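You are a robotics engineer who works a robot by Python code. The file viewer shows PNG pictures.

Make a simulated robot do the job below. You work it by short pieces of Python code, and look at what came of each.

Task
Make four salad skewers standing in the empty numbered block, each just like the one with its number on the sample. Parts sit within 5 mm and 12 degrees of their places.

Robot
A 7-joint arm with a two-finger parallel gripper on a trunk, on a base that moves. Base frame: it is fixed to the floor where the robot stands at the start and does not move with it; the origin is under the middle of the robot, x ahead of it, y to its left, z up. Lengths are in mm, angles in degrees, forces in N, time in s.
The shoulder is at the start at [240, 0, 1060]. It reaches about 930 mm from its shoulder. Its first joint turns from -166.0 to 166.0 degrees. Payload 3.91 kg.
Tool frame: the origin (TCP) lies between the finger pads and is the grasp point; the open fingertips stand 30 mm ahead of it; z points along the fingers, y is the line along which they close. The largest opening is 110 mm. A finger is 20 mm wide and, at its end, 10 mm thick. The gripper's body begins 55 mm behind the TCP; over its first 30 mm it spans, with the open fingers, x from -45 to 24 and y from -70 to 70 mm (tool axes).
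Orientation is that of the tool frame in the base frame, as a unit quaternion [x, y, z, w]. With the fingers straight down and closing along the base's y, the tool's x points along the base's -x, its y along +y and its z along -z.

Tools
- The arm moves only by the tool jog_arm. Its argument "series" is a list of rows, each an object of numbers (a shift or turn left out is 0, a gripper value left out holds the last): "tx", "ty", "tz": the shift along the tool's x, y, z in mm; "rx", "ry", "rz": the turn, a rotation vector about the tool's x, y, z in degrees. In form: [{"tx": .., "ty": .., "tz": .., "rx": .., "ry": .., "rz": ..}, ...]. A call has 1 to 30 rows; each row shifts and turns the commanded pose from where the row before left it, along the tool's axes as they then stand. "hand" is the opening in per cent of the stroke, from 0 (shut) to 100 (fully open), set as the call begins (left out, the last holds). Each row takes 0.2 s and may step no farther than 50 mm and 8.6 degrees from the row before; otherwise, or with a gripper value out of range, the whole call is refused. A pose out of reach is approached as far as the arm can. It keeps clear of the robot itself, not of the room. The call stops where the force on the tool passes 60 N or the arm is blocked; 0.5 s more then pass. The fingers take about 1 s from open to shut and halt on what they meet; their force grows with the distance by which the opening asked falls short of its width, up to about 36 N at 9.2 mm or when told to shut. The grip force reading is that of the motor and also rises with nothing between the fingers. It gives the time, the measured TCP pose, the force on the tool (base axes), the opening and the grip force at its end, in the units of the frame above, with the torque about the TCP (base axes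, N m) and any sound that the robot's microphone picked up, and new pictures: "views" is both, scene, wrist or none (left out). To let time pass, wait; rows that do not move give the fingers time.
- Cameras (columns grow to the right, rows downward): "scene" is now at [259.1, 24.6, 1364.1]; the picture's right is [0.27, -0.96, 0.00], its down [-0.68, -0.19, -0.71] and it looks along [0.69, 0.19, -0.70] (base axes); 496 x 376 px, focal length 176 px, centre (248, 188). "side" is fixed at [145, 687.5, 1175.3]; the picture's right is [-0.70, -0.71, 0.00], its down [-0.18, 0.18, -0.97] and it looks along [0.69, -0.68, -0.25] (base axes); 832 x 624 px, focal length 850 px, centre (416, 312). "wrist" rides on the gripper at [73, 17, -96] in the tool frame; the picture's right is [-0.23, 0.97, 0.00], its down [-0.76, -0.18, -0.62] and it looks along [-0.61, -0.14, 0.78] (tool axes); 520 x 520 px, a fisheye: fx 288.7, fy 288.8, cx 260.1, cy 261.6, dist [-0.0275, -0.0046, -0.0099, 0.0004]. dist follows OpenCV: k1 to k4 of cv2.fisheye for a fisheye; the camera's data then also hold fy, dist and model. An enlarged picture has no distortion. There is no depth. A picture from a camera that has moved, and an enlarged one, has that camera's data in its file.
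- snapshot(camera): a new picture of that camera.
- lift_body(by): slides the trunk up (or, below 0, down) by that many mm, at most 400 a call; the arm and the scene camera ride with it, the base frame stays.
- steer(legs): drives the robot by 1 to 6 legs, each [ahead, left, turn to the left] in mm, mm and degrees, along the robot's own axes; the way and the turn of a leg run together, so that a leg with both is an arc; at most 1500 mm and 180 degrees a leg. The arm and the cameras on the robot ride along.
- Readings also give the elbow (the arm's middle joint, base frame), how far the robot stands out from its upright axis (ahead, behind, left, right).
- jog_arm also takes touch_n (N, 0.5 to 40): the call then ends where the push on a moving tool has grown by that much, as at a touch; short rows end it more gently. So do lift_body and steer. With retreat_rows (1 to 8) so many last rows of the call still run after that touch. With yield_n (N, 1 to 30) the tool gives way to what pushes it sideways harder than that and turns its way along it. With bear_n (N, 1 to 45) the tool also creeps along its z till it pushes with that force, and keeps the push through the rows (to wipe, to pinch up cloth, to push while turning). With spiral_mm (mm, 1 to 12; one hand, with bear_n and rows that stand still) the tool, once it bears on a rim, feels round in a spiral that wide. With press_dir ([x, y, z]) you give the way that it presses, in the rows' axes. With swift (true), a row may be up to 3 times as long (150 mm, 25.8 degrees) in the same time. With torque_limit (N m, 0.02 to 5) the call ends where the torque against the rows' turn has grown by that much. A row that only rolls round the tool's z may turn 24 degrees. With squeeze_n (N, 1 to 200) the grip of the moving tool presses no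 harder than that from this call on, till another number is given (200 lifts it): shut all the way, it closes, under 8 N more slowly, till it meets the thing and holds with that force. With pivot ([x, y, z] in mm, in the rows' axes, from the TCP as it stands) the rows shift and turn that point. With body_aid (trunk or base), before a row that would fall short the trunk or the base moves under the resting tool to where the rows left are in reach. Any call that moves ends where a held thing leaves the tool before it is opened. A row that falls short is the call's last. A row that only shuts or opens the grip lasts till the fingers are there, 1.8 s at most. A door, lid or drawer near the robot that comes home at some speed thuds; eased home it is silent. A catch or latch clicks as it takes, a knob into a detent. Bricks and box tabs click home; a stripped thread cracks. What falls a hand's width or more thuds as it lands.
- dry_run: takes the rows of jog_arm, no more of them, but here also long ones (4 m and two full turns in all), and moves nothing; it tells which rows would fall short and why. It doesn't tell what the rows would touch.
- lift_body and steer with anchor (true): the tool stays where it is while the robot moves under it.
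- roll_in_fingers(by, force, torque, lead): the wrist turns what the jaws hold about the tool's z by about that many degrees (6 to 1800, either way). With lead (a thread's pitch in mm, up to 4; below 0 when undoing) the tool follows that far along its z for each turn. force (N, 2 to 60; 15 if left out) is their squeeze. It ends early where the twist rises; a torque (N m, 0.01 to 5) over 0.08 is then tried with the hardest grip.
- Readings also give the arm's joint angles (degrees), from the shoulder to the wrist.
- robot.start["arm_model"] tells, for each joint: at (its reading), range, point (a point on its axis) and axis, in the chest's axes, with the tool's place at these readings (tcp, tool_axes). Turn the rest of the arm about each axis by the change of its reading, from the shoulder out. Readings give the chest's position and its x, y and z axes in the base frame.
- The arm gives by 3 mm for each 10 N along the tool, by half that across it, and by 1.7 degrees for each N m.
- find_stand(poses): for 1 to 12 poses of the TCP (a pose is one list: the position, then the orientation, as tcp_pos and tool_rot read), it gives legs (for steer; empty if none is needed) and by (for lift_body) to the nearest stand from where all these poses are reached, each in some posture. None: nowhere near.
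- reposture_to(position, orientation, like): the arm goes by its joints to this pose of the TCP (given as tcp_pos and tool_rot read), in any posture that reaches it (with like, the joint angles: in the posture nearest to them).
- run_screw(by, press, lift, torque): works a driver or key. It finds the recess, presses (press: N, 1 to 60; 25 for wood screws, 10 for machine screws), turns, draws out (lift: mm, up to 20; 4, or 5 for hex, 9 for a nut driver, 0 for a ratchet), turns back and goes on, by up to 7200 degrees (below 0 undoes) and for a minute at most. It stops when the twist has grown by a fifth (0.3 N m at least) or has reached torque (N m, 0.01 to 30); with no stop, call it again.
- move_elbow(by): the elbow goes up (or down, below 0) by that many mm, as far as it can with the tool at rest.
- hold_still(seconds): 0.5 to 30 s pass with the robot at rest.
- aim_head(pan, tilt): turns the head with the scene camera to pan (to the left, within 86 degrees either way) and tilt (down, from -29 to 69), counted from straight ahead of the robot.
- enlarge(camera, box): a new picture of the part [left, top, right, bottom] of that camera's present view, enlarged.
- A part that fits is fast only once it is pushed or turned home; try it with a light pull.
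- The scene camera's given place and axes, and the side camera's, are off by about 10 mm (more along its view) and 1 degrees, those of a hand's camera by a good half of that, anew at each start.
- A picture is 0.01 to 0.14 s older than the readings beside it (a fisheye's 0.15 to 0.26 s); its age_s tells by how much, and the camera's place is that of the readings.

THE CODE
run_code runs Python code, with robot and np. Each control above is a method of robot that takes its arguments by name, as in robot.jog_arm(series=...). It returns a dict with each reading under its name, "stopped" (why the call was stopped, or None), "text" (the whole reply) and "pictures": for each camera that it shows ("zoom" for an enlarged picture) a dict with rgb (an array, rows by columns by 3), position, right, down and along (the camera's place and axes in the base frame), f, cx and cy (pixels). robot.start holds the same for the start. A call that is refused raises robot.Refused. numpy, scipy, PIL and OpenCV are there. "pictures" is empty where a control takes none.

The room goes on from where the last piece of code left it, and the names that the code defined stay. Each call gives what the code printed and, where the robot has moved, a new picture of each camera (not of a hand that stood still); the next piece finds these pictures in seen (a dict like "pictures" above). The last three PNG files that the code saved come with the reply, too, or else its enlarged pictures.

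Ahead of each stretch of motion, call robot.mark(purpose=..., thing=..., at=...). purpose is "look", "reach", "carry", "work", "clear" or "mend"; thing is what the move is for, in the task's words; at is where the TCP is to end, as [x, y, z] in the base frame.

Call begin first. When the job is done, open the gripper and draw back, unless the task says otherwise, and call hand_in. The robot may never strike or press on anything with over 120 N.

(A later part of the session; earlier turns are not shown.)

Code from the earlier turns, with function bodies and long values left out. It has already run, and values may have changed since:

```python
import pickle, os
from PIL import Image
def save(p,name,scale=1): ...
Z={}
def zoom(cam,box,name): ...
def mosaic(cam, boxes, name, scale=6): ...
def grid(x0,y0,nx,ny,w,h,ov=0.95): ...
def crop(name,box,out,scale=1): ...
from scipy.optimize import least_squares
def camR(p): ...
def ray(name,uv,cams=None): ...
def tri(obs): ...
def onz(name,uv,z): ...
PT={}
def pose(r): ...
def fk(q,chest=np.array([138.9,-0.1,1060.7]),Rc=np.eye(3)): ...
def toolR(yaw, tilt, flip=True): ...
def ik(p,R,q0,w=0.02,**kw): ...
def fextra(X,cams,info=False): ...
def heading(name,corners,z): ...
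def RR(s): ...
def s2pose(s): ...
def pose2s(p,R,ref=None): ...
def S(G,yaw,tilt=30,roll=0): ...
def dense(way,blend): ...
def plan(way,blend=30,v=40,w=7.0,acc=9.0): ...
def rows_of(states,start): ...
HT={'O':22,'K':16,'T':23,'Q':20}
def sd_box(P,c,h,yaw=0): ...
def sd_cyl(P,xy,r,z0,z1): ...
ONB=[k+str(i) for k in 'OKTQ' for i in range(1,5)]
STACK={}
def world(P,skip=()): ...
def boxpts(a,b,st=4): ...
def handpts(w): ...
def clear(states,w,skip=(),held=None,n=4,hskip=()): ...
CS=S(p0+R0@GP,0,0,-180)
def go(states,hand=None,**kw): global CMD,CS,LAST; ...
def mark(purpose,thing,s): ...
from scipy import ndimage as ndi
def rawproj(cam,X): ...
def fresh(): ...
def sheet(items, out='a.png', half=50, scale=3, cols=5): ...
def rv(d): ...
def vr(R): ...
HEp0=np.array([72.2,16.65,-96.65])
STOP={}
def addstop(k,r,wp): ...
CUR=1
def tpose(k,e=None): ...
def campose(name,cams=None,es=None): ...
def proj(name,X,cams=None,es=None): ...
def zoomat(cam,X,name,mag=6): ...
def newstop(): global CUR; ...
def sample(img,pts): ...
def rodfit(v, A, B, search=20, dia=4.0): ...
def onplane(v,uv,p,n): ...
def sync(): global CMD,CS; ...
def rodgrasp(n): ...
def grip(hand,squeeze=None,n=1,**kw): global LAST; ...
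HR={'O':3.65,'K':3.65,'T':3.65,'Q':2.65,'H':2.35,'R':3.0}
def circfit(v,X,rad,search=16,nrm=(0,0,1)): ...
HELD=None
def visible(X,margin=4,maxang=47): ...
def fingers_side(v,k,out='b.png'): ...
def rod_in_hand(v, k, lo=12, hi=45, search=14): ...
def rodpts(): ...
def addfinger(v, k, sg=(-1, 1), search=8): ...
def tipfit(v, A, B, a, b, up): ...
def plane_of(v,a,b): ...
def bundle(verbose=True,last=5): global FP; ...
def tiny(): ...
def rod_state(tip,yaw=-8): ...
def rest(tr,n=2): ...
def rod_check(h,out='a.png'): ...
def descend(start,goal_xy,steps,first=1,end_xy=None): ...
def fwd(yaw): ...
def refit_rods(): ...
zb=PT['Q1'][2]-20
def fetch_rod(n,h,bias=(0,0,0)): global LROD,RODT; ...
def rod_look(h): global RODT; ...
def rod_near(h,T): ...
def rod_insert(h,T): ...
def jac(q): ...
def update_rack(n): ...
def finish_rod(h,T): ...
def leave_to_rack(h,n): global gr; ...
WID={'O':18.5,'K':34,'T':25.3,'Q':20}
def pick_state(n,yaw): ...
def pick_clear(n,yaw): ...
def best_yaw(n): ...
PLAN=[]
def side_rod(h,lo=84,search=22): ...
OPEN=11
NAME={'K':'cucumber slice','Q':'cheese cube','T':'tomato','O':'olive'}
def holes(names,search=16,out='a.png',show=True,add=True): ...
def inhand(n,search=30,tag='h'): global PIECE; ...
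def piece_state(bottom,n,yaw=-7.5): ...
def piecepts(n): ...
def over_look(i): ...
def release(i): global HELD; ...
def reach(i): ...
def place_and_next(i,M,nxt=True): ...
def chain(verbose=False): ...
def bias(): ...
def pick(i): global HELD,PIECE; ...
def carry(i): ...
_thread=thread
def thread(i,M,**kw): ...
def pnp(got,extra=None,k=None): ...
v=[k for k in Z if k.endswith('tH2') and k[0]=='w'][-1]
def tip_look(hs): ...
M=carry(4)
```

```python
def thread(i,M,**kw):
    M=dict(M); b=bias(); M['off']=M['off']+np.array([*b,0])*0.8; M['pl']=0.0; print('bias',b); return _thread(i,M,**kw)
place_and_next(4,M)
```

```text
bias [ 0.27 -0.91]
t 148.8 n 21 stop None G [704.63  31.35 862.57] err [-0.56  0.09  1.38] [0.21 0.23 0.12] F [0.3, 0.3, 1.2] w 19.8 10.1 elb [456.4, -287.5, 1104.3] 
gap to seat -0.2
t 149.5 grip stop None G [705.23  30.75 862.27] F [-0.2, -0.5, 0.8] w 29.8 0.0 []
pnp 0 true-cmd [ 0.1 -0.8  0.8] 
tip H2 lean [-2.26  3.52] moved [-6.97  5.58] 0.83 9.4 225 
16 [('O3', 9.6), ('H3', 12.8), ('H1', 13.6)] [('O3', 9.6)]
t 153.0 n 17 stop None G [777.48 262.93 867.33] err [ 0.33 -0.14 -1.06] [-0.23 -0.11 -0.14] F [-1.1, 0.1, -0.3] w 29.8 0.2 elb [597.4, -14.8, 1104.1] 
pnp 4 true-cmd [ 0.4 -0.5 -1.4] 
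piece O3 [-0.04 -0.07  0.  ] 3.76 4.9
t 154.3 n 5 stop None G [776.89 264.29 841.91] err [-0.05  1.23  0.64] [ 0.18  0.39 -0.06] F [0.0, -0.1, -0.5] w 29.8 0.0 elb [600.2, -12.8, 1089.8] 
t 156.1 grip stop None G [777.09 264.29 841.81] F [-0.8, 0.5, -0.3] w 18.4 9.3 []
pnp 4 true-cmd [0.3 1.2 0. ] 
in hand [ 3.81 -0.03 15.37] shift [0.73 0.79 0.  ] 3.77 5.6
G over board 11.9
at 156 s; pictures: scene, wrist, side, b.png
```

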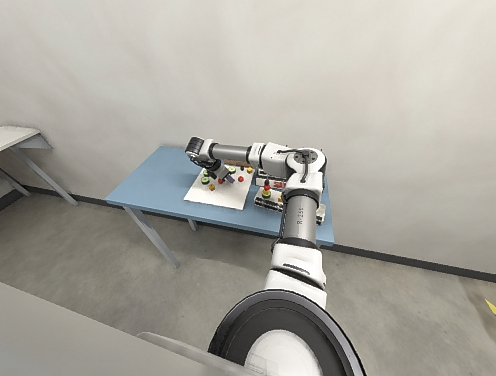

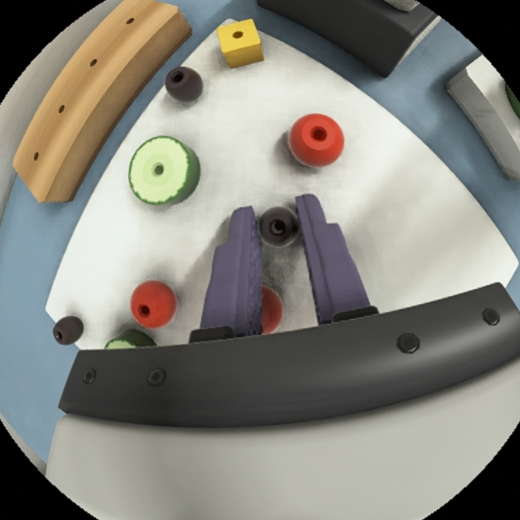

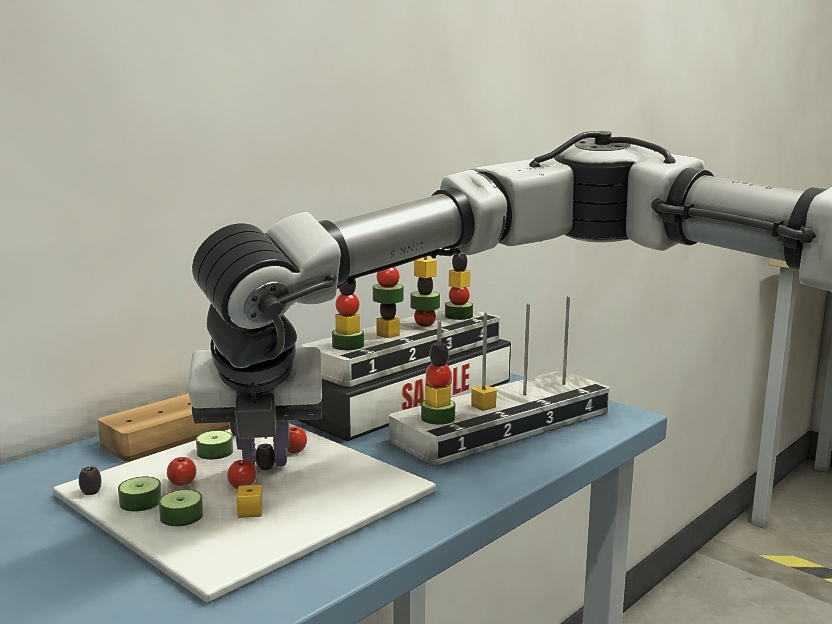

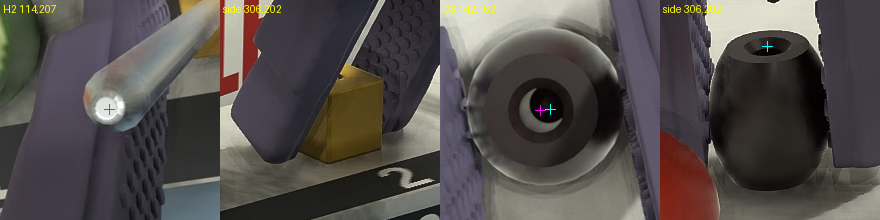

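```python
M=carry(5)
```

```text
20 [('held-H2', 7.5), ('H2', 11.6), ('T3', 15.0), ('T2', 17.5)]
t 160.4 n 21 stop None G [702.64  33.4  978.08] err [ 0.69 -1.37  1.25] [-0.18 -0.43 -0.01] F [-0.2, -0.2, -1.0] w 18.4 9.3 elb [452.9, -282.2, 1132.6] 
pnp 5 true-cmd [ 0.2 -1.8  1.9] 
in hand [ 3.79  0.01 15.36] shift [-0.02 -0.04 -0.  ] 3.77 6.0
side: tip lateral 0.48 4.0 7.4 piece lateral 2.09 dz -0.76 4.02 2.5
piece-tip [ 0.71 -1.08  9.53] lean [-2.26  3.52]
at 160 s; pictures: scene, wrist, side, a.png
```

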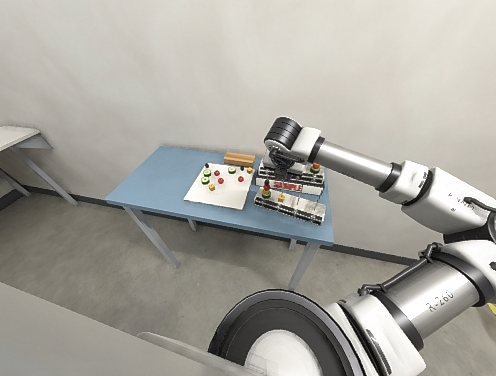

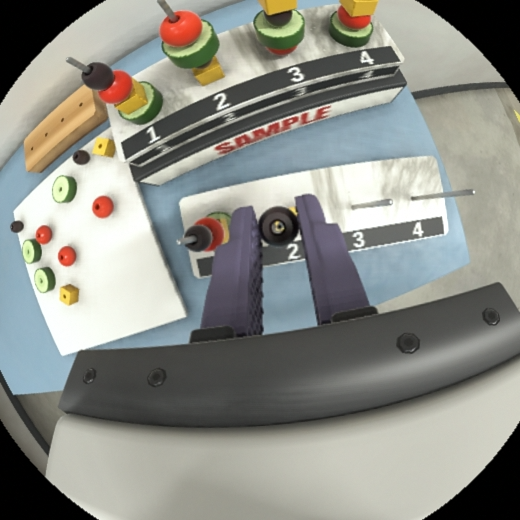

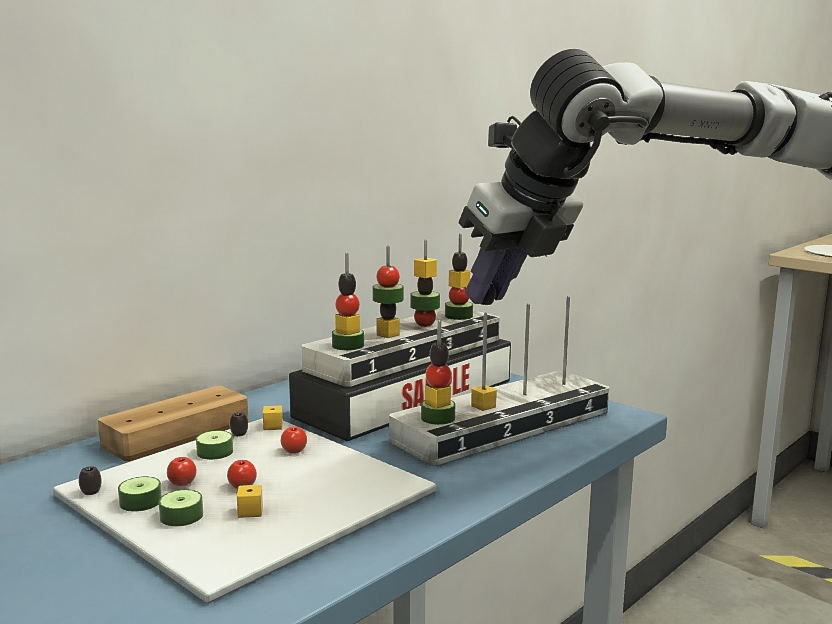

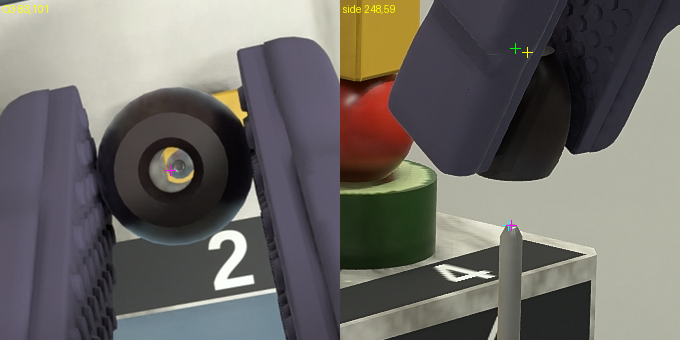

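```python
def through(i,M,show=True):
    h,n,yaw=PLAN[i]; t=PT['t'+h]; v='w%dx'%CUR; zoomat('wrist',t,v,6); u0=proj(v,t)
    u,r,q=circfit(v,t,0.93,13); X=onz(v,u,t[2]); u2,r2,q2=circfit(v,X-[0,0,3],2.0,2); 
    d=X-t; print('through-hole tip',d[:2],'lateral',round(d@M['lat'],2),'vs side',round(M['tl'],2),round(r,2),round(q,1))
    ok=abs(d@M['lat']-M['tl'])<0.6 and 0.75<r<1.1
    if show: sheet([(v,u0,[u0,u],'tip')],'c.png',half=45,scale=3)
    if ok:
        M=dict(M); M['off']=M['off']-d; M['tl']=0.0; PT['t'+h]=X; print('off',M['off'])
    M['seen']=ok
    return M
M=through(5,M)
```

```text
through-hole tip [-0.9   0.78] lateral 0.17 vs side 0.48 0.97 6.3
off [ 1.61 -1.86  9.53]
at 160 s; pictures: c.png
```

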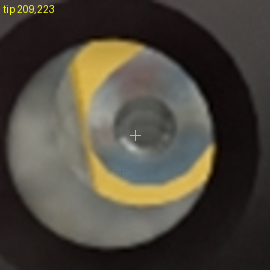

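```python
def set_tip(i,M,uv):
    h=PLAN[i][0]; t=PT['t'+h]; X=onz('w%dx'%CUR,uv,t[2]); M=dict(M); M['off']=M['off']-(X-t); M['tl']=0.0; PT['t'+h]=X; print('off',M['off']); return M
M=set_tip(5,M,(209+145/3,223+127/3))
_over=over_look
def over_look(i):
    h,n,yaw=PLAN[i]; newstop()
    near=sorted(ONB,key=lambda x:np.linalg.norm(PT[x]-PT[h]))[:6]
    g_=holes(near+['R1','R2','R3','R4'],show=False,add=False); g_={k:v for k,v in g_.items() if v[3]>5 and abs(v[2]/HR[k[0]]-1)<0.08}
    pnp(g_); sync(); it=[inhand(n,12)]
    p,R=tpose(CUR); top=p+R@PIECE[0]; bot=top-R@PIECE[1]*HT[n[0]]; t=PT['t'+h]
    v='s%do'%CUR; zoomat('side',t+[0,0,-5],v); D=(t-PT[h])/106; lo=sum(HT[k[0]] for k in STACK[h])+6
    a,b,dia,q=rodfit(v,PT[h]+D*max(lo,55),PT[h]+D*102,24); c,d=ray(v,b); f=np.array([d[0],d[1],0]); f/=np.linalg.norm(f); lat=np.array([f[1],-f[0],0])
    A=onplane(v,a,t,f); B=onplane(v,b,t,f); ts=B+(B-A)*(t[2]-B[2])/(B[2]-A[2]); off=bot-t
    print('side: tip lateral',round((ts-t)@lat,2),round(dia,1),round(q,1),'piece-tip',off,'lean',(t-PT[h])[:2])
    sheet([(v,proj(v,t+[0,0,10]),[proj(v,t),proj(v,ts)],'side')],'a.png',half=135,scale=1)
    w='w%dx'%CUR; zoomat('wrist',t,w,6); u0=proj(w,t); sheet([(w,u0,[u0],'tip')],'c.png',half=45,scale=3)
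    im=Image.new('RGB',(540,270)); im.paste(Image.open('c.png'),(0,0)); im.paste(Image.open('a.png'),(270,0)); os.remove('c.png'); im.save('a.png')
    return dict(off=off,lat=lat,tl=(ts-t)@lat,pl=0.0,tq=(dia,q),pq=(0,0))
if place_and_next(5,M): M=carry(6)
```

```text
off [ 0.55 -0.72  9.53]
bias [-0.74  0.61]
t 166.2 n 19 stop stopped in row 19: the force on the tool changed by as much as was asked; the commanded pose now lies on the row's line, as far along as the tool got G [701.4   31.93 884.46] err [-2.84  1.8   2.74] [ 0.28  0.13 -0.07] F [0.4, 0.3, 0.8] w 18.4 9.0 elb [456.0, -291.3, 1086.9] 
gap to seat 1.2
t 166.8 grip stop None G [701.5   31.93 884.46] F [0.6, 1.3, 0.8] w 29.6 0.0 []
pnp 0 true-cmd [-2.6  1.5  2.1] 
tip H2 lean [-0.68 -3.73] moved [ 1.42 -6.89] 0.94 8.7 83 REJECTED
18 [('H1', 9.9), ('K2', 14.8), ('H3', 18.0)] [('K2', 14.8)]
t 170.6 n 19 stop None G [746.33 371.7  866.99] err [ 0.43 -0.14 -1.36] [-0.31  0.06  0.32] F [-0.1, 0.5, 0.6] w 46.5 0.0 elb [600.3, 28.4, 1088.7] 
pnp 4 true-cmd [ 1.  -0.1 -2.9] {'K1': 2.2}
piece K2 [ 0.1  -0.02  0.  ] 3.78 4.8
t 171.9 n 5 stop None G [743.89 373.05 841.76] err [-2.77  0.86  0.44] [ 0.28  0.12 -0.12] F [-0.2, -0.5, -0.1] w 46.5 0.1 elb [596.2, 29.3, 1077.1] 
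t 173.3 grip stop None G [743.89 372.95 841.86] F [0.0, 0.6, -0.4] w 34.4 9.2 []
pnp 5 true-cmd [-1.9  0.4  0.3] {'K1': 2.8}
in hand [ 1.   -0.05 21.2 ] shift [-0.06  0.55  0.  ] 3.79 5.2
G over board 12.3
19 [('held-H2', 7.5), ('held-K1', 14.2), ('H2', 16.9), ('board', 20.3)]
t 177.4 n 20 stop None G [701.3   33.37 979.42] err [ 0.91 -0.71  2.26] [-0.26  0.27  0.07] F [0.0, 0.4, 0.2] w 34.5 9.1 elb [461.1, -281.9, 1111.9] 
pnp 5 true-cmd [ 1.  -1.   2.7] 
in hand [ 1.02 -0.07 21.21] shift [ 0.02  0.02 -0.  ] 3.8 5.7
side: tip lateral 1.45 4.1 7.4 piece-tip [ 0.11 -0.65 10.15] lean [-2.1   3.16]
at 177 s; pictures: scene, wrist, side, b.png, a.png
```

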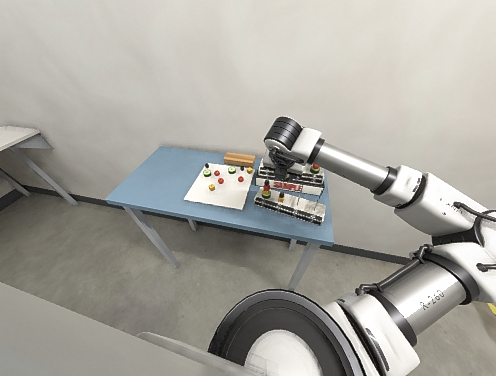

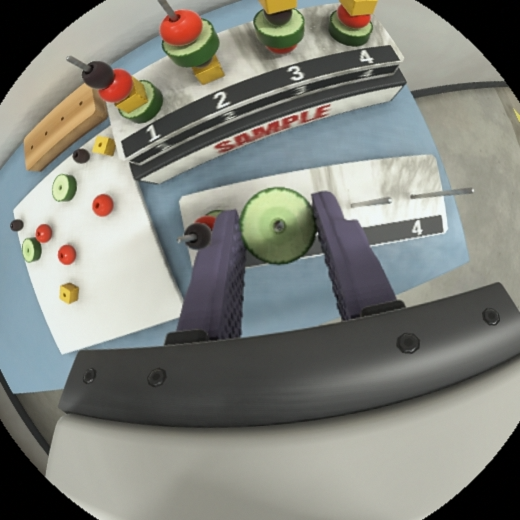

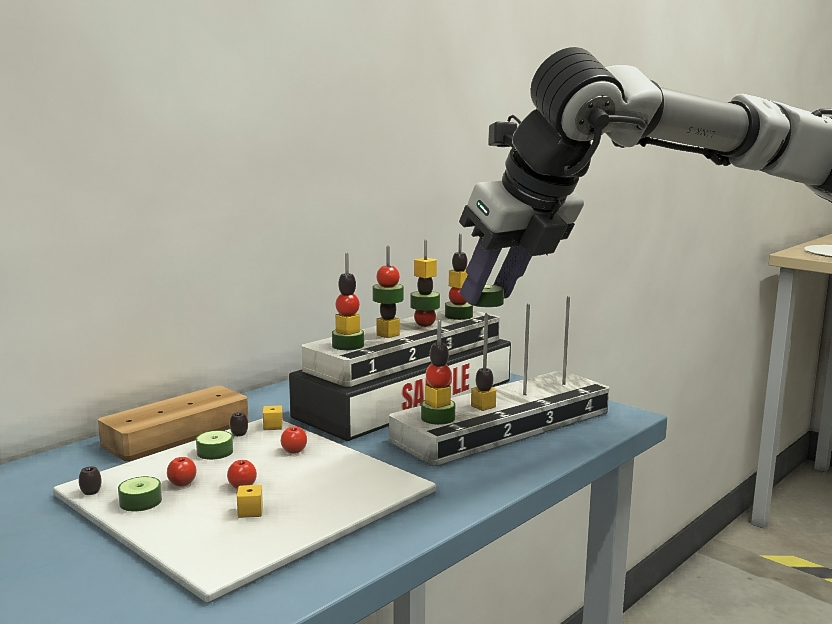

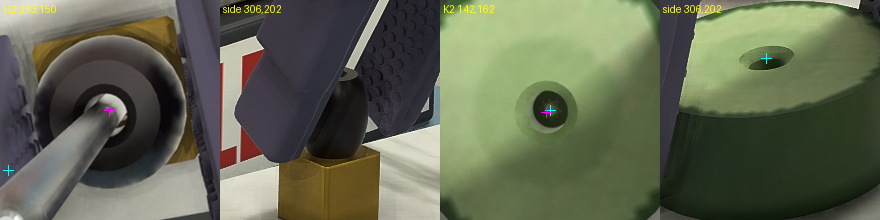

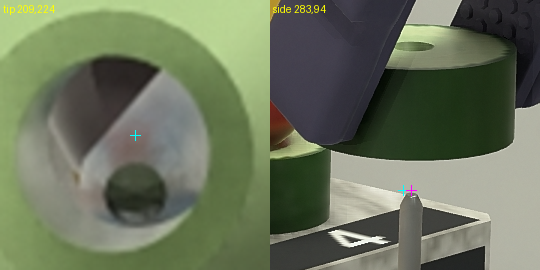

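```python
def tip_look(hs):
    it=[]
    for j,h in enumerate(hs):
        t=PT['t'+h]; n0=PT[h]+[0,0,106]
        if not visible(n0,2,46): continue
        dist=np.linalg.norm(n0-(tpose(CUR)[0]+tpose(CUR)[1]@HEp0)); mag=float(np.clip(dist/22,2.0,6))
        v='w%dt%s'%(CUR,h); zoomat('wrist',n0,v,mag); u0=proj(v,t); px=Z[v]['f']/dist
        if j==0:
            # the flat end is the brightest round patch of its size
            g=np.asarray(Z[v]['rgb']).astype(float).min(2); s=0.55*px; dog=ndi.gaussian_filter(g,s)-ndi.gaussian_filter(g,2.2*s)
            yy,xx=np.mgrid[:g.shape[0],:g.shape[1]]; c=proj(v,n0); dog[np.hypot(xx-c[0],yy-c[1])>7.2*px]=-1e9
            pk=(dog==ndi.maximum_filter(dog,9))&(dog>0); cand=sorted(zip(dog[pk],xx[pk],yy[pk]),reverse=True)[:5]; res=[]
            for d_,x,y in cand:
                u,r,q=circfit(v,onz(v,(x+.5,y+.5),t[2]),0.88,5); res.append((q*(0.72<r<1.02)*np.sqrt(d_),u,r,q))
            _,u,r,q=max(res,key=lambda a:a[0])
        else: u,r,q=circfit(v,t,0.88,int(1.2*px))
        X=onz(v,u,t[2]); br=sample(np.asarray(Z[v]['rgb']).astype(float),u[None]).mean()
        ok=br>140 and 0.7<r<1.05
        print('tip',h,'lean',(X-PT[h])[:2],'moved',(X-t)[:2],round(r,2),round(q,1),int(br),'' if ok else 'REJECTED')
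        if ok: PT['t'+h]=X
        it.append((v,u,[u0,u],h))
    return it
M=set_tip(6,M,(209+135/3,224+193/3))
if place_and_next(6,M): M=carry(7)
```

```text
off [ 1.82 -1.24 10.15]
bias [0.11 0.72]
t 182.5 n 17 stop stopped in row 17: the force on the tool changed by as much as was asked; the commanded pose now lies on the row's line, as far along as the tool got G [704.4   31.47 906.92] err [1.1  1.52 2.72] [-0.28  0.06  0.08] F [0.3, 0.5, -0.1] w 34.5 9.5 elb [460.0, -288.7, 1077.0] 
gap to seat 1.2
t 183.2 grip stop None G [704.4   31.37 906.92] F [-0.5, 0.1, 0.0] w 46.2 0.1 []
pnp 1 true-cmd [-0.2 -0.   2.1] 
tip H2 lean [-2.01  0.49] moved [ 1.81 -3.27] 0.83 9.8 211 
tip H3 lean [ 0.52 -0.88] moved [ 0.52 -0.88] 0.9 10.0 254 
17 [('T2', 12.3), ('H1', 15.2), ('H3', 20.2)] [('T2', 12.3)]
t 186.9 n 18 stop None G [760.14 302.86 867.18] err [ 1.49  0.09 -1.16] [0.22 0.02 0.11] F [-0.2, -0.1, -0.3] w 46.2 0.1 elb [600.1, -40.0, 1078.2] 
pnp 5 true-cmd [ 1.2 -0.5 -0.5] {'K1': 2.9}
piece T2 [-0.01  0.    0.  ] 3.77 4.3
t 188.2 n 5 stop None G [758.52 302.97 841.43] err [-0.49  1.56  0.04] [-0.24 -0.2  -0.02] F [-0.7, 0.1, -0.5] w 37.1 0.1 elb [599.1, -37.1, 1067.4] 
t 189.6 grip stop None G [758.62 302.87 841.23] F [-0.1, -0.2, 0.7] w 25.2 8.6 []
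pnp 4 true-cmd [-0.   2.2  0.1] {'K1': 2.1}
in hand [ 3.68 -0.03 14.47] shift [0.38 0.98 0.  ] 3.76 5.1
G over board 12.1
17 [('held-H2', 7.5), ('H2', 14.4), ('T1', 19.8), ('board', 20.9)]
t 193.3 n 18 stop None G [701.42  32.14 976.17] err [-1.33  0.71 -0.91] [-0.01 -0.2   0.02] F [-0.5, -0.5, 0.2] w 25.2 8.4 elb [460.0, -283.4, 1098.9] 
pnp 5 true-cmd [-1.5 -0.  -0.9] 
in hand [ 3.71 -0.02 14.49] shift [ 0.03 -0.02  0.  ] 3.76 6.1
side: tip lateral -0.29 4.0 7.1 piece-tip [-1.06  0.62  6.6 ] lean [-2.01  0.49]
at 193 s; pictures: scene, wrist, side, b.png, a.png
```

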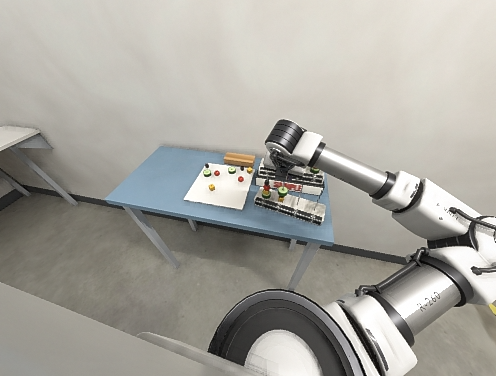

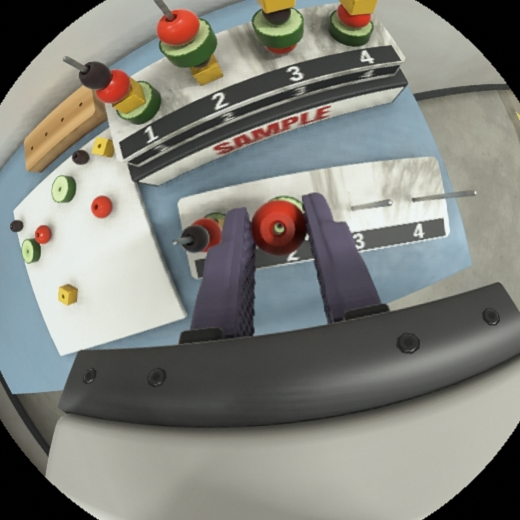

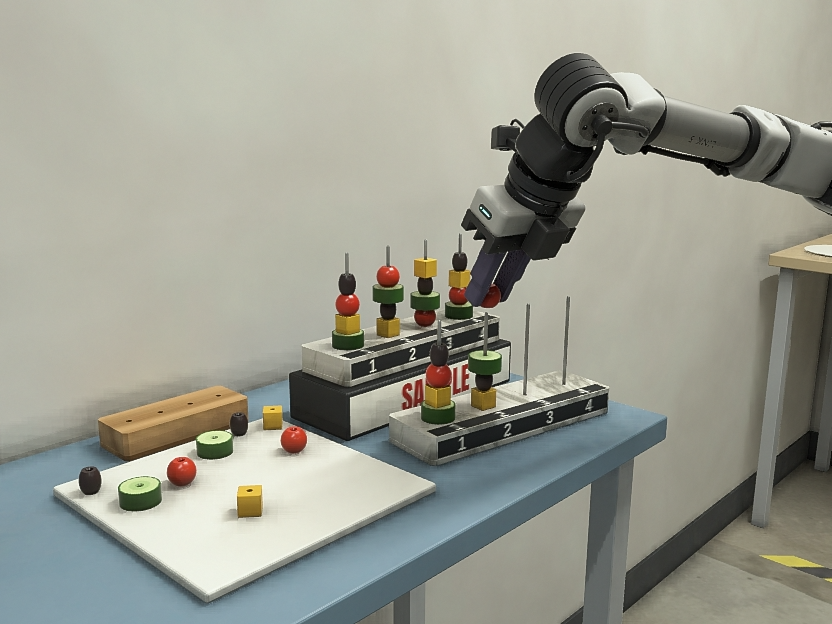

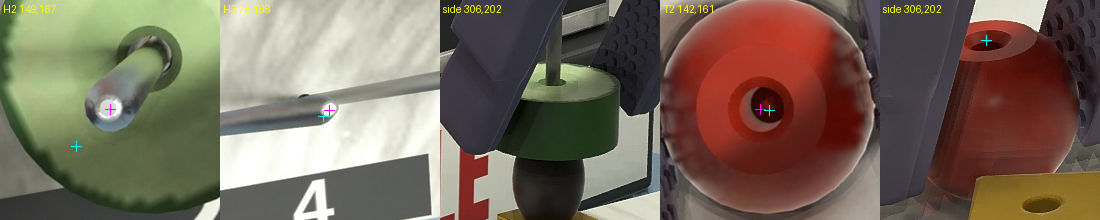

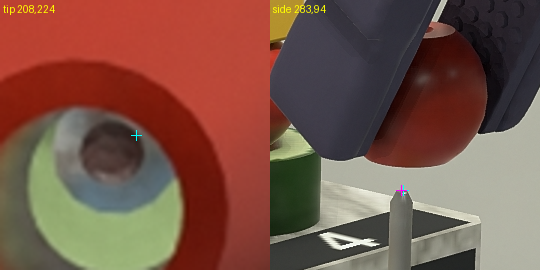

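```python
M=set_tip(7,M,(208+112/3,224+151/3))
if place_and_next(7,M): M=carry(8)
```

```text
off [-0.86 -0.23  6.6 ]
bias [ 1.1  -0.92]
t 196.9 n 15 stop None G [703.72  30.74 921.97] err [ 0.23 -0.32  1.93] [ 0.02  0.01 -0.09] F [-0.1, -0.2, 0.9] w 25.2 8.5 elb [457.1, -288.4, 1070.8] 
gap to seat 0.4
t 197.7 grip stop None G [704.02  30.34 920.37] F [0.6, 0.6, -0.5] w 36.1 0.1 []
pnp 2 true-cmd [ 0.3 -0.5  0.5] 
tip H2 lean [-1.27  0.7 ] moved [ 0.93 -0.64] 0.8 9.5 193 
tip H3 lean [0.14 0.2 ] moved [-0.37  1.08] 0.9 9.6 234 
16 [('T3', 8.8), ('H1', 15.4), ('H3', 25.7)] [('T3', 8.8)]
t 201.2 n 17 stop None G [789.8  219.44 868.43] err [-1.06 -0.67  0.14] [-0.34  0.39  0.06] F [0.6, 0.2, 0.2] w 36.1 0.2 elb [583.3, -114.4, 1072.0] 
pnp 3 true-cmd [-0.4 -1.3  0.6] 
piece T3 [ 0.06 -0.01  0.  ] 3.77 4.2
t 202.8 n 6 stop None G [791.74 221.76 841.58] err [1.48 1.89 0.24] [0.22 0.02 0.11] F [-0.6, 0.3, -0.4] w 36.1 0.0 elb [583.8, -112.0, 1059.8] 
t 204.2 grip stop None G [791.84 221.76 841.38] F [-0.6, -0.7, 0.3] w 24.7 9.9 []
pnp 3 true-cmd [ 0.9  1.8 -0.7] 
in hand [ 3.8  -0.05 13.61] shift [-0.13  1.49  0.  ] 3.77 5.2
G over board 11.3
20 [('held-H3', 7.5), ('H3', 12.9), ('board', 20.1), ('held-H2', 23.9)]
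t 208.5 n 21 stop None G [695.32 -32.12 976.43] err [-0.79 -2.18  0.15] [-0.27 -0.22 -0.41] F [-0.1, 0.2, 0.4] w 24.7 9.8 elb [402.1, -317.8, 1101.0] 
pnp 2 true-cmd [-1.4 -2.   0.3] 
in hand [ 3.81 -0.01 13.61] shift [-0.   -0.04  0.  ] 3.78 6.2
side: tip lateral -0.12 4.0 9.0 piece-tip [-1.3  -1.22  7.86] lean [0.14 0.2 ]
at 209 s; pictures: scene, wrist, side, b.png, a.png
```

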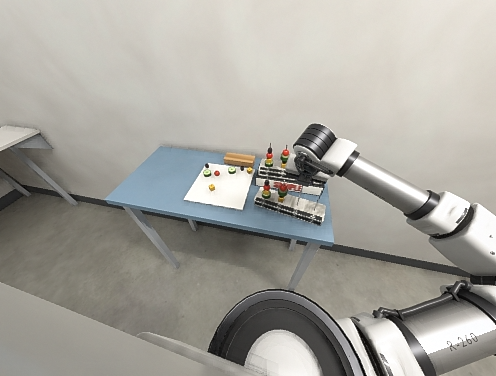

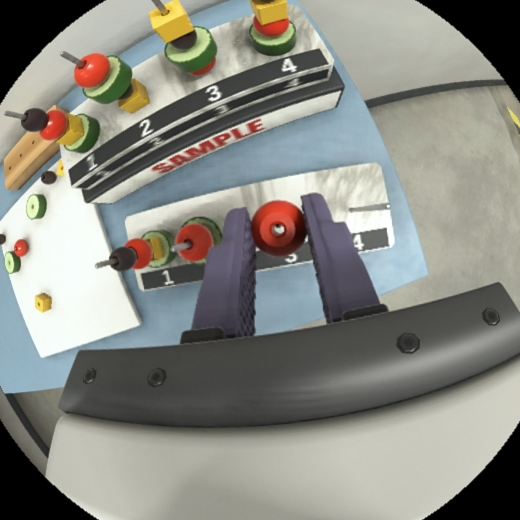

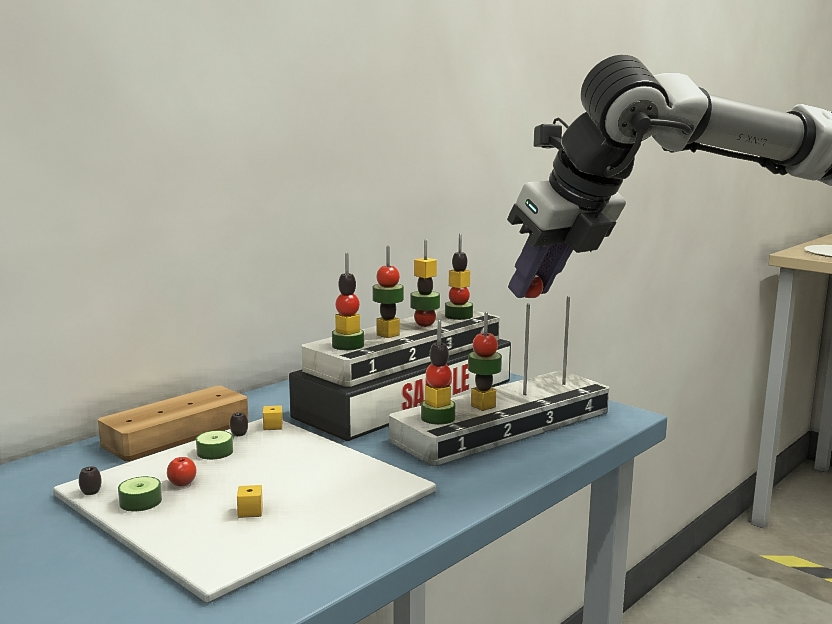

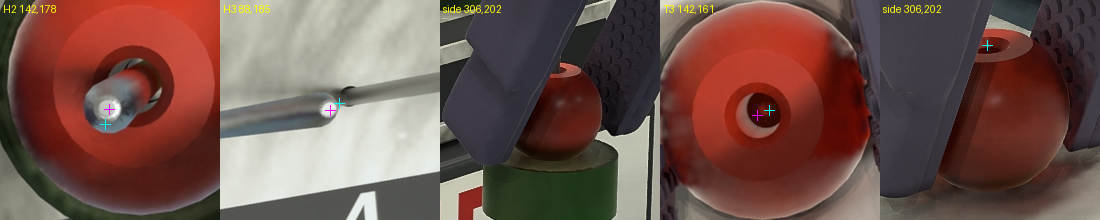

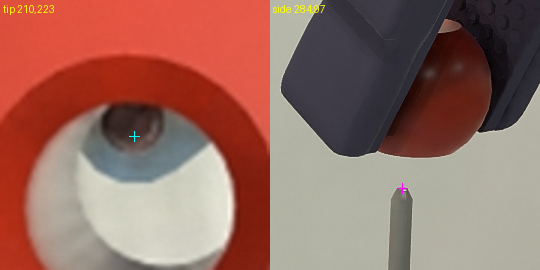

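```python
M=set_tip(8,M,(210+133/3,223+123/3))
if place_and_next(8,M): M=carry(9)
```

```text
off [-1.7  -1.13  7.86]
bias [0.03 1.06]
t 215.0 n 21 stop stopped in row 21: the force on the tool changed by as much as was asked; the commanded pose now lies on the row's line, as far along as the tool got G [696.12 -30.42 862.83] err [0.24 1.37 1.59] [-0.25 -0.03  0.  ] F [-0.1, -0.6, -0.5] w 24.7 9.2 elb [400.7, -324.5, 1042.9] 
gap to seat 0.1
t 215.8 grip stop None G [696.12 -30.32 862.73] F [-0.5, -0.7, 0.2] w 36.6 0.0 []
pnp 0 true-cmd [-0.5  2.4  0.3] 
tip H3 lean [-2.97  4.88] moved [-3.51  4.77] 0.82 10.3 220 
19 [('H2', 4.9), ('H1', 11.7), ('H4', 14.4)] [('H1', 11.7)]
t 219.9 n 20 stop None G [843.14 280.11 870.98] err [0.5  0.02 2.64] [0.33 0.01 0.14] F [-0.1, 0.3, -0.2] w 47.2 0.0 elb [600.5, -41.2, 1068.0] 
pnp 4 true-cmd [-0.1 -0.9  1.9] {'R2': 2.2}
piece K4 [-0.08 -0.25  0.  ] 3.77 6.0
t 221.7 n 6 stop None G [841.52 281.12 840.43] err [-1.31  1.65 -0.96] [-0.16 -0.21  0.12] F [0.2, 0.6, -0.3] w 47.2 0.0 elb [600.6, -40.0, 1051.3] 
t 223.1 grip stop None G [842.02 280.27 843.13] F [0.1, -0.1, 1.7] w 35.2 9.5 []
pnp 4 true-cmd [-0.5  0.9  0.1] 
in hand [ 0.55 -0.05 20.69] shift [0.24 0.77 0.  ] 3.74 5.2
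G over board 12.1
21 [('held-H3', 7.5), ('O2', 14.4), ('H3', 15.8), ('board', 21.1)]
t 227.6 n 22 stop None G [689.27 -26.16 979.1 ] err [-2.69 -0.62  2.14] [-0.15  0.15 -0.26] F [0.3, -0.3, -0.6] w 35.2 9.2 elb [407.3, -314.1, 1095.8] 
pnp 2 true-cmd [-1.6 -0.3  2.4] 
in hand [ 0.48  0.02 20.65] shift [-0.08 -0.06  0.  ] 3.78 5.9
side: tip lateral 0.28 4.0 9.1 piece-tip [-1.96  0.25  9.84] lean [-2.97  4.88]
at 228 s; pictures: scene, wrist, side, b.png, a.png
```

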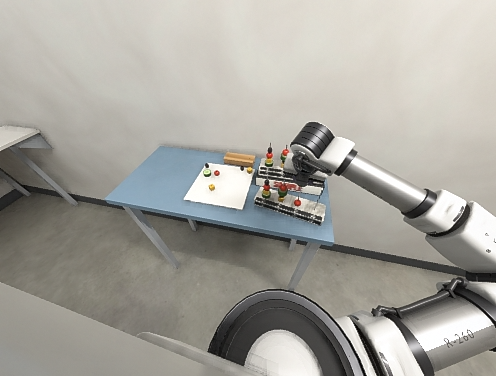

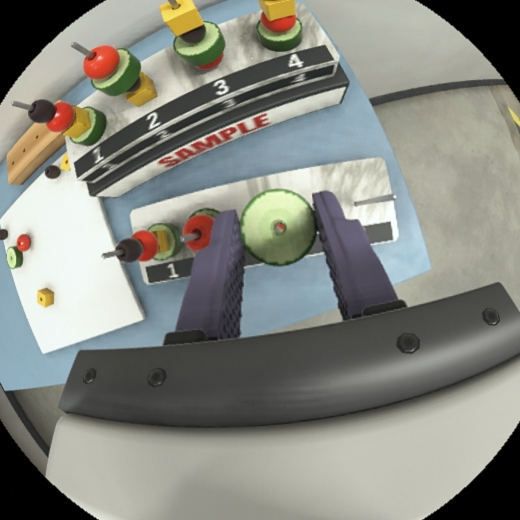

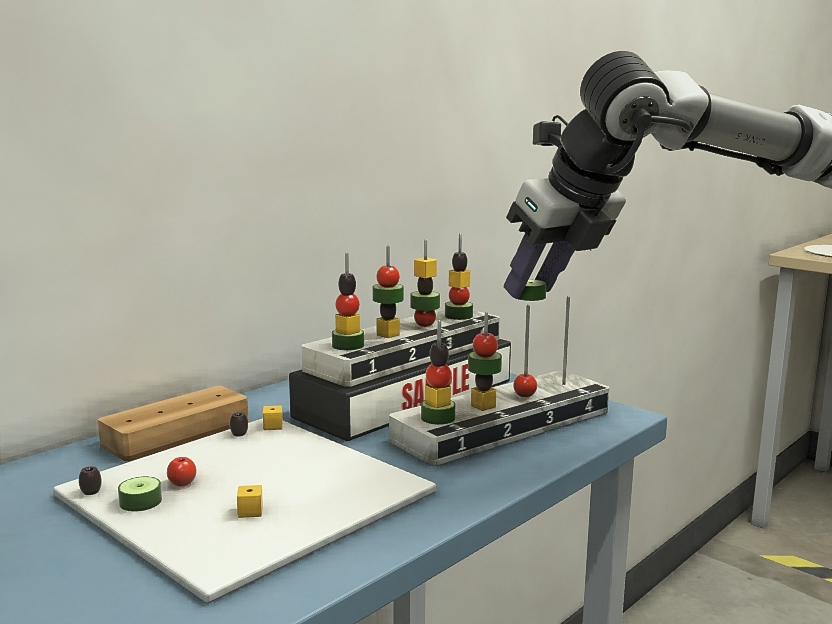

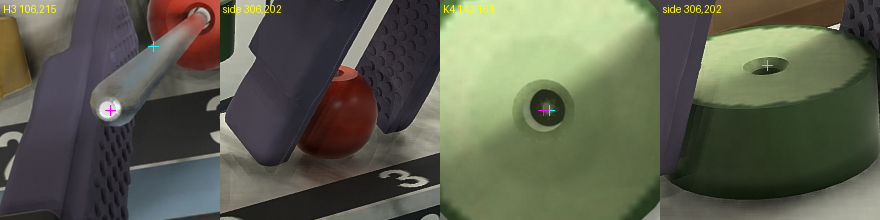

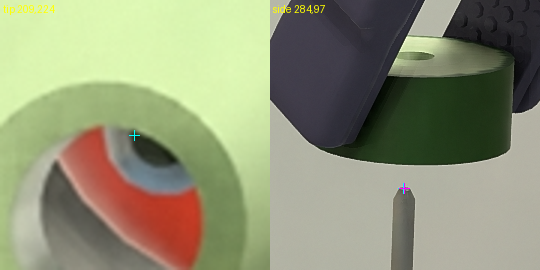

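```python
M=set_tip(9,M,(209+159/3,224+136/3))
if place_and_next(9,M): M=carry(10)
```

```text
off [-1.7   0.96  9.84]
bias [1.03 0.05]
t 233.3 n 19 stop stopped in row 19: the force on the tool changed by as much as was asked; the commanded pose now lies on the row's line, as far along as the tool got G [694.07 -30.86 887.5 ] err [-0.43  0.12  2.51] [-0.17  0.01 -0.  ] F [-0.3, 0.6, 0.4] w 35.2 9.7 elb [399.3, -322.4, 1050.1] 
gap to seat 1.0
t 234.0 grip stop None G [694.07 -30.86 887.5 ] F [0.3, 0.1, 0.0] w 46.1 0.0 []
pnp 0 true-cmd [ 0.3 -0.2  2.8] 
tip H3 lean [-1.96  0.83] moved [ 1.27 -3.34] 0.86 9.6 218 
22 [('H2', 6.3), ('rack', 13.3), ('O2', 15.8)] [('rack', 13.3)]
t 238.7 n 23 stop None G [866.51 238.92 868.17] err [ 0.69  2.56 -0.16] [ 0.1   0.06 -0.02] F [0.1, 0.6, -0.8] w 46.1 0.0 elb [596.9, 69.2, 1098.9] 
pnp 4 true-cmd [ 1.   1.4 -1. ] {'Q1': 4.3, 'R4': 2.4}
piece O2 [-0.43 -0.13  0.  ] 3.76 5.9
t 240.1 n 5 stop None G [866.24 236.36 842.3 ] err [ 0.37 -0.33  0.94] [-0.09  0.09  0.22] F [0.3, 0.1, 0.9] w 30.8 0.0 elb [591.7, 72.5, 1083.1] 
t 241.5 grip stop None G [866.34 236.36 842.2 ] F [0.3, 0.8, 0.5] w 17.7 9.6 []
pnp 4 true-cmd [-0.5 -0.9 -0.2] {'R4': 3.3}
in hand [ 3.05 -0.01 14.82] shift [-0.11 -0.13  0.  ] 3.75 5.9
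G over board 11.8
22 [('held-H3', 7.5), ('H3', 12.2), ('Q1', 12.4), ('held-Q1', 15.9)]
t 246.2 n 23 stop None G [693.73 -30.08 976.88] err [-0.41  0.4   0.23] [ 0.07 -0.01 -0.31] F [-0.4, -0.4, -0.4] w 17.6 9.7 elb [390.0, -320.2, 1140.6] 
pnp 2 true-cmd [-0.3  0.5  0.4] 
in hand [ 3.07 -0.   14.84] shift [ 0.03 -0.02 -0.  ] 3.74 5.7
side: tip lateral -0.92 4.0 9.0 piece-tip [-0.08  0.29  7.94] lean [-1.96  0.83]
at 246 s; pictures: scene, wrist, side, b.png, a.png
```

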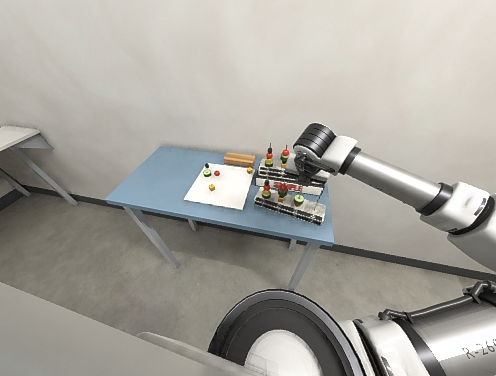

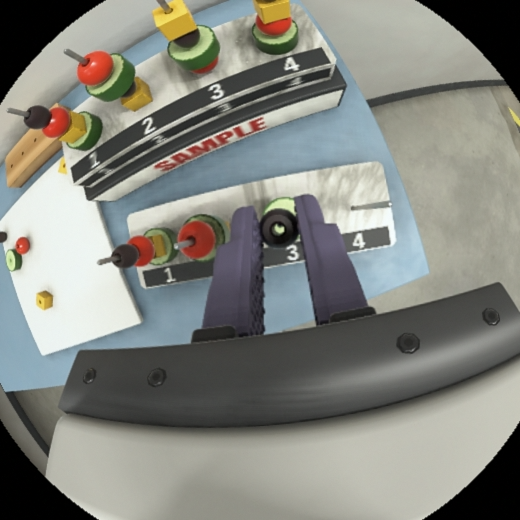

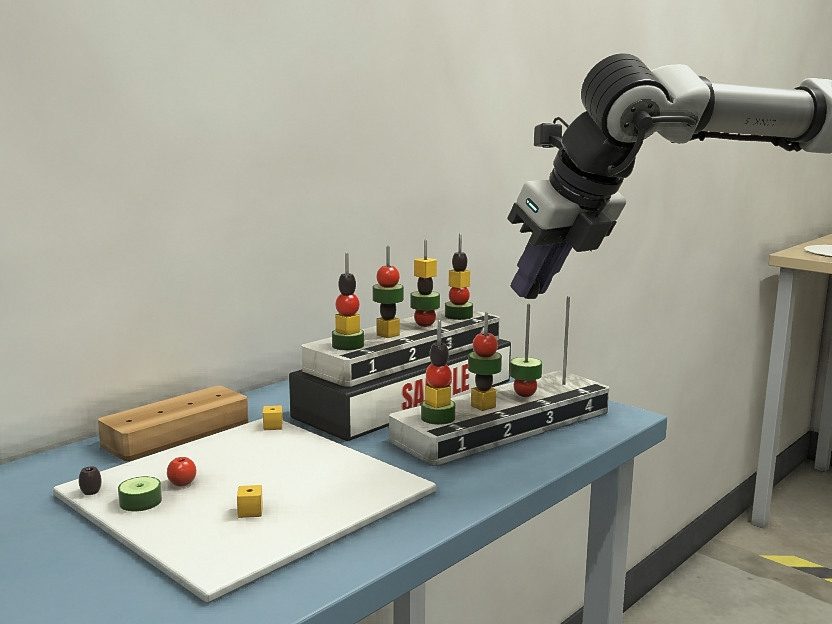

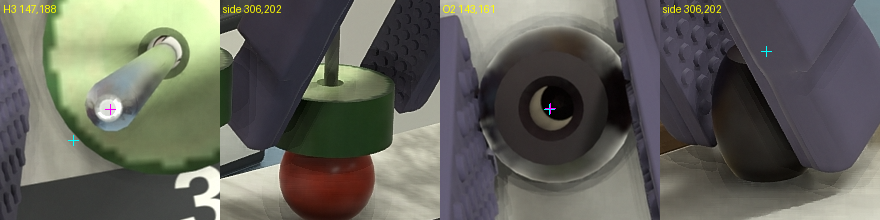

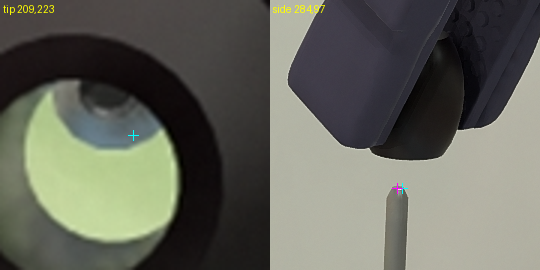

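```python
M=set_tip(10,M,(209+109/3,223+88/3))
if place_and_next(10,M): M=carry(11)
```

```text
off [-1.71  0.04  7.94]
bias [-0.75  0.24]
t 250.7 n 17 stop None G [695.03 -30.18 903.18] err [-1.44  1.06  2.54] [ 0.08  0.08 -0.06] F [0.0, 0.3, 2.5] w 17.6 9.8 elb [393.5, -321.3, 1104.2] 
gap to seat 1.0
t 251.5 grip stop None G [694.62 -32.11 900.83] F [-0.6, 0.9, 0.2] w 29.1 0.1 []
pnp 0 true-cmd [-1.5 -1.2  0.4] 
tip H3 lean [-0.84 -1.29] moved [-0.51 -2.38] 0.84 10.0 205 
tip H4 lean [ 0.09 -1.12] moved [ 0.09 -1.12] 0.84 11.7 254 
20 [('Q1', 11.0), ('H2', 18.0), ('stand', 20.4)] [('Q1', 11.0)]
t 255.8 n 21 stop None G [857.16 201.23 867.87] err [-1.76  3.01 -0.46] [0.15 0.   0.07] F [0.7, -0.1, -0.3] w 31.6 0.0 elb [597.3, -49.6, 1105.2] 
pnp 2 true-cmd [-1.9  1.4 -0.6] 
piece Q1 [-1.18 -0.21  0.  ] 2.73 6.3
t 257.1 n 5 stop None G [858.06 198.93 842.27] err [1.82 0.79 0.94] [0.15 0.   0.07] F [-0.3, 0.2, -0.2] w 31.6 0.1 elb [597.3, -47.6, 1091.7] 
t 258.7 grip stop None G [858.06 198.72 842.24] F [-0.5, -0.5, -0.2] w 19.7 10.6 []
pnp 2 true-cmd [0.8 0.  0.4] 
in hand [ 2.6   0.32 17.54] shift [-0.39 -0.47  0.  ] 2.57 6.4
G over board 12.4
20 [('held-H3', 7.5), ('H3', 13.1), ('board', 21.3), ('held-H2', 24.0)]
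t 263.0 n 21 stop None G [694.55 -29.92 979.24] err [1.37 1.81 2.01] [-0.05  0.02 -0.35] F [-0.9, -0.1, -0.8] w 19.5 10.3 elb [392.9, -319.6, 1124.3] 
pnp 1 true-cmd [0.7 1.7 0.3] 
in hand [ 2.64 -0.04 17.56] shift [0.09 0.35 0.  ] 2.77 8.2
side: tip lateral -0.57 4.0 8.9 piece-tip [-0.21  2.23  7.76] lean [-0.84 -1.29]
at 263 s; pictures: scene, wrist, side, b.png, a.png
```

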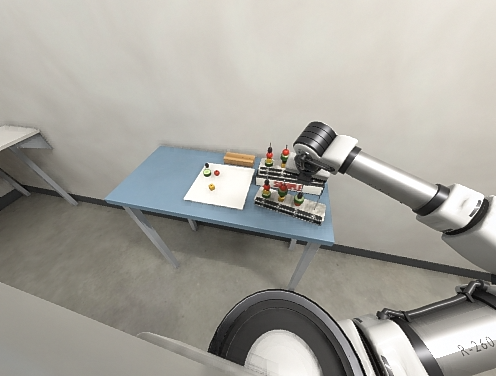

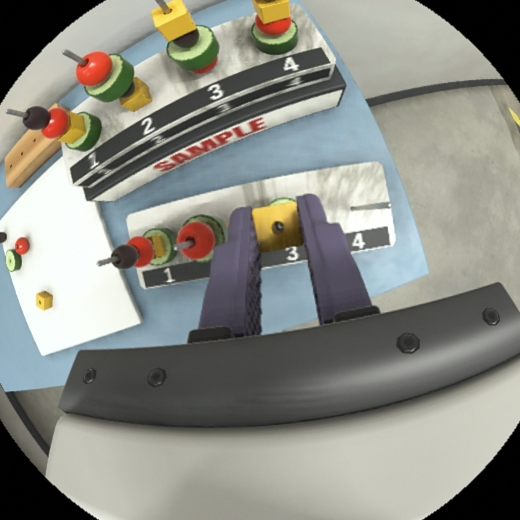

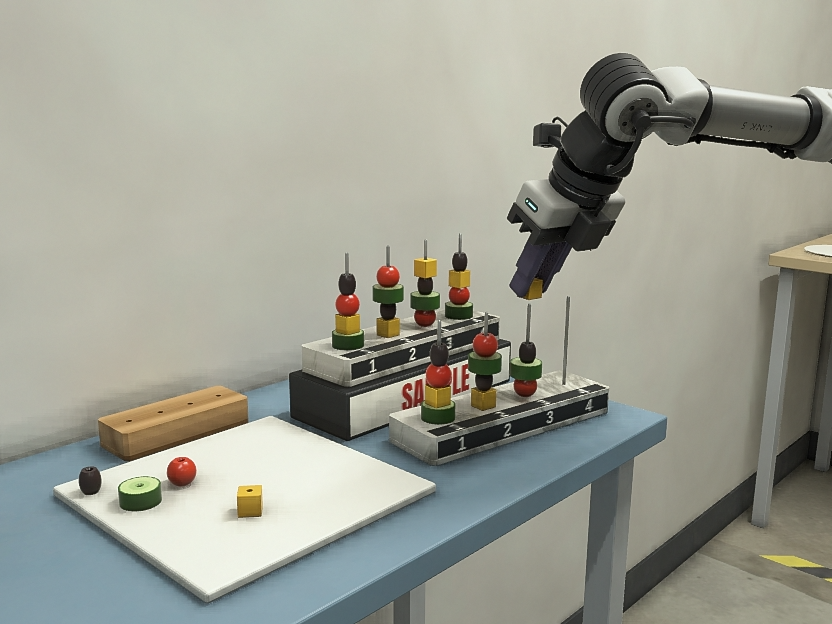

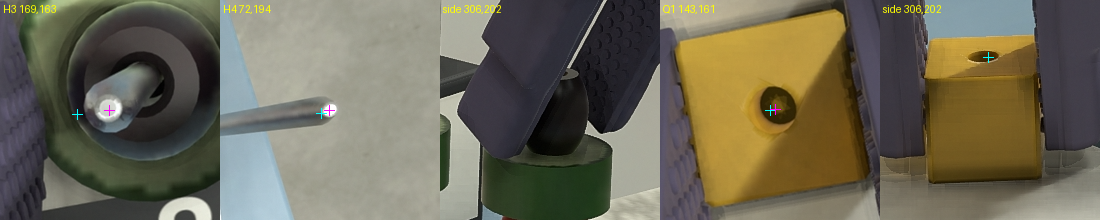

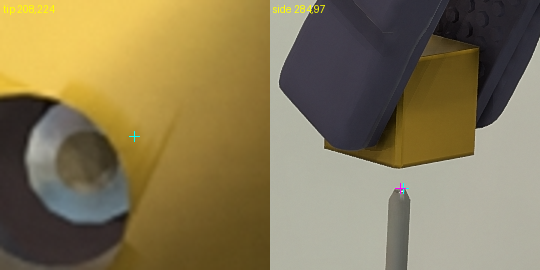

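```python
M=set_tip(11,M,(208+86/3,224+160/3))
if place_and_next(11,M): M=carry(12)
```

```text
off [-0.01  0.57  7.76]
bias [-0.23 -0.87]
t 267.3 n 15 stop stopped in row 15: the force on the tool changed by as much as was asked; the commanded pose now lies on the row's line, as far along as the tool got G [696.15 -32.22 924.24] err [ 1.07 -2.    1.01] [-0.05  0.05  0.01] F [0.0, 0.2, -0.1] w 19.5 10.5 elb [393.6, -326.2, 1102.8] 
gap to seat -0.5
t 268.0 grip stop None G [696.15 -32.32 924.24] F [-0.3, -0.3, -0.5] w 30.0 0.2 []
pnp 0 true-cmd [-0.4 -2.3  2.1] 
tip H3 lean [-0.28 -1.02] moved [ 0.75 -1.4 ] 0.79 9.9 212 
tip H4 lean [ 0.09 -0.28] moved [-0.    0.84] 0.81 11.2 250 
21 [('H2', 14.2), ('K1', 14.8), ('T1', 18.3)] [('K1', 14.8)]
t 272.5 n 22 stop None G [793.3  387.54 866.4 ] err [-1.17  3.1  -1.96] [-0.35  0.23  0.31] F [0.6, 0.0, 0.0] w 46.7 0.0 elb [578.6, 118.9, 1094.1] 
pnp 3 true-cmd [-1.2  2.9 -1.4] 
piece K1 [-0.35  0.15  0.  ] 3.77 5.6
t 273.9 n 5 stop None G [793.47 384.98 841.48] err [-0.56 -1.12  0.14] [ 0.16 -0.1  -0.13] F [0.9, -0.1, 1.2] w 46.7 0.1 elb [581.7, 116.5, 1079.2] 
t 275.3 grip stop None G [793.67 384.78 841.18] F [0.0, -0.3, 0.5] w 34.9 9.5 []
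pnp 3 true-cmd [ 0.6 -1.7 -0.4] 
in hand [-0.09 -0.09 19.79] shift [0.1  0.15 0.  ] 3.78 6.4
G over board 11.6
23 [('held-H4', 7.5), ('T1', 11.0), ('held-T1', 15.6), ('O1', 16.1)]
t 280.4 n 24 stop None G [687.15 -94.18 976.74] err [-0.46 -1.46  0.26] [0.06 0.31 0.27] F [0.6, 1.2, -0.4] w 34.9 9.6 elb [342.7, -344.7, 1093.1] 
pnp 0 true-cmd [-0.6 -1.1  0.7] 
in hand [-0.08 -0.07 19.79] shift [ 0.   -0.02  0.  ] 3.79 6.1
side: tip lateral -0.09 3.9 8.8 piece-tip [-0.43 -1.13  8.21] lean [ 0.09 -0.28]
at 280 s; pictures: scene, wrist, side, b.png, a.png
```

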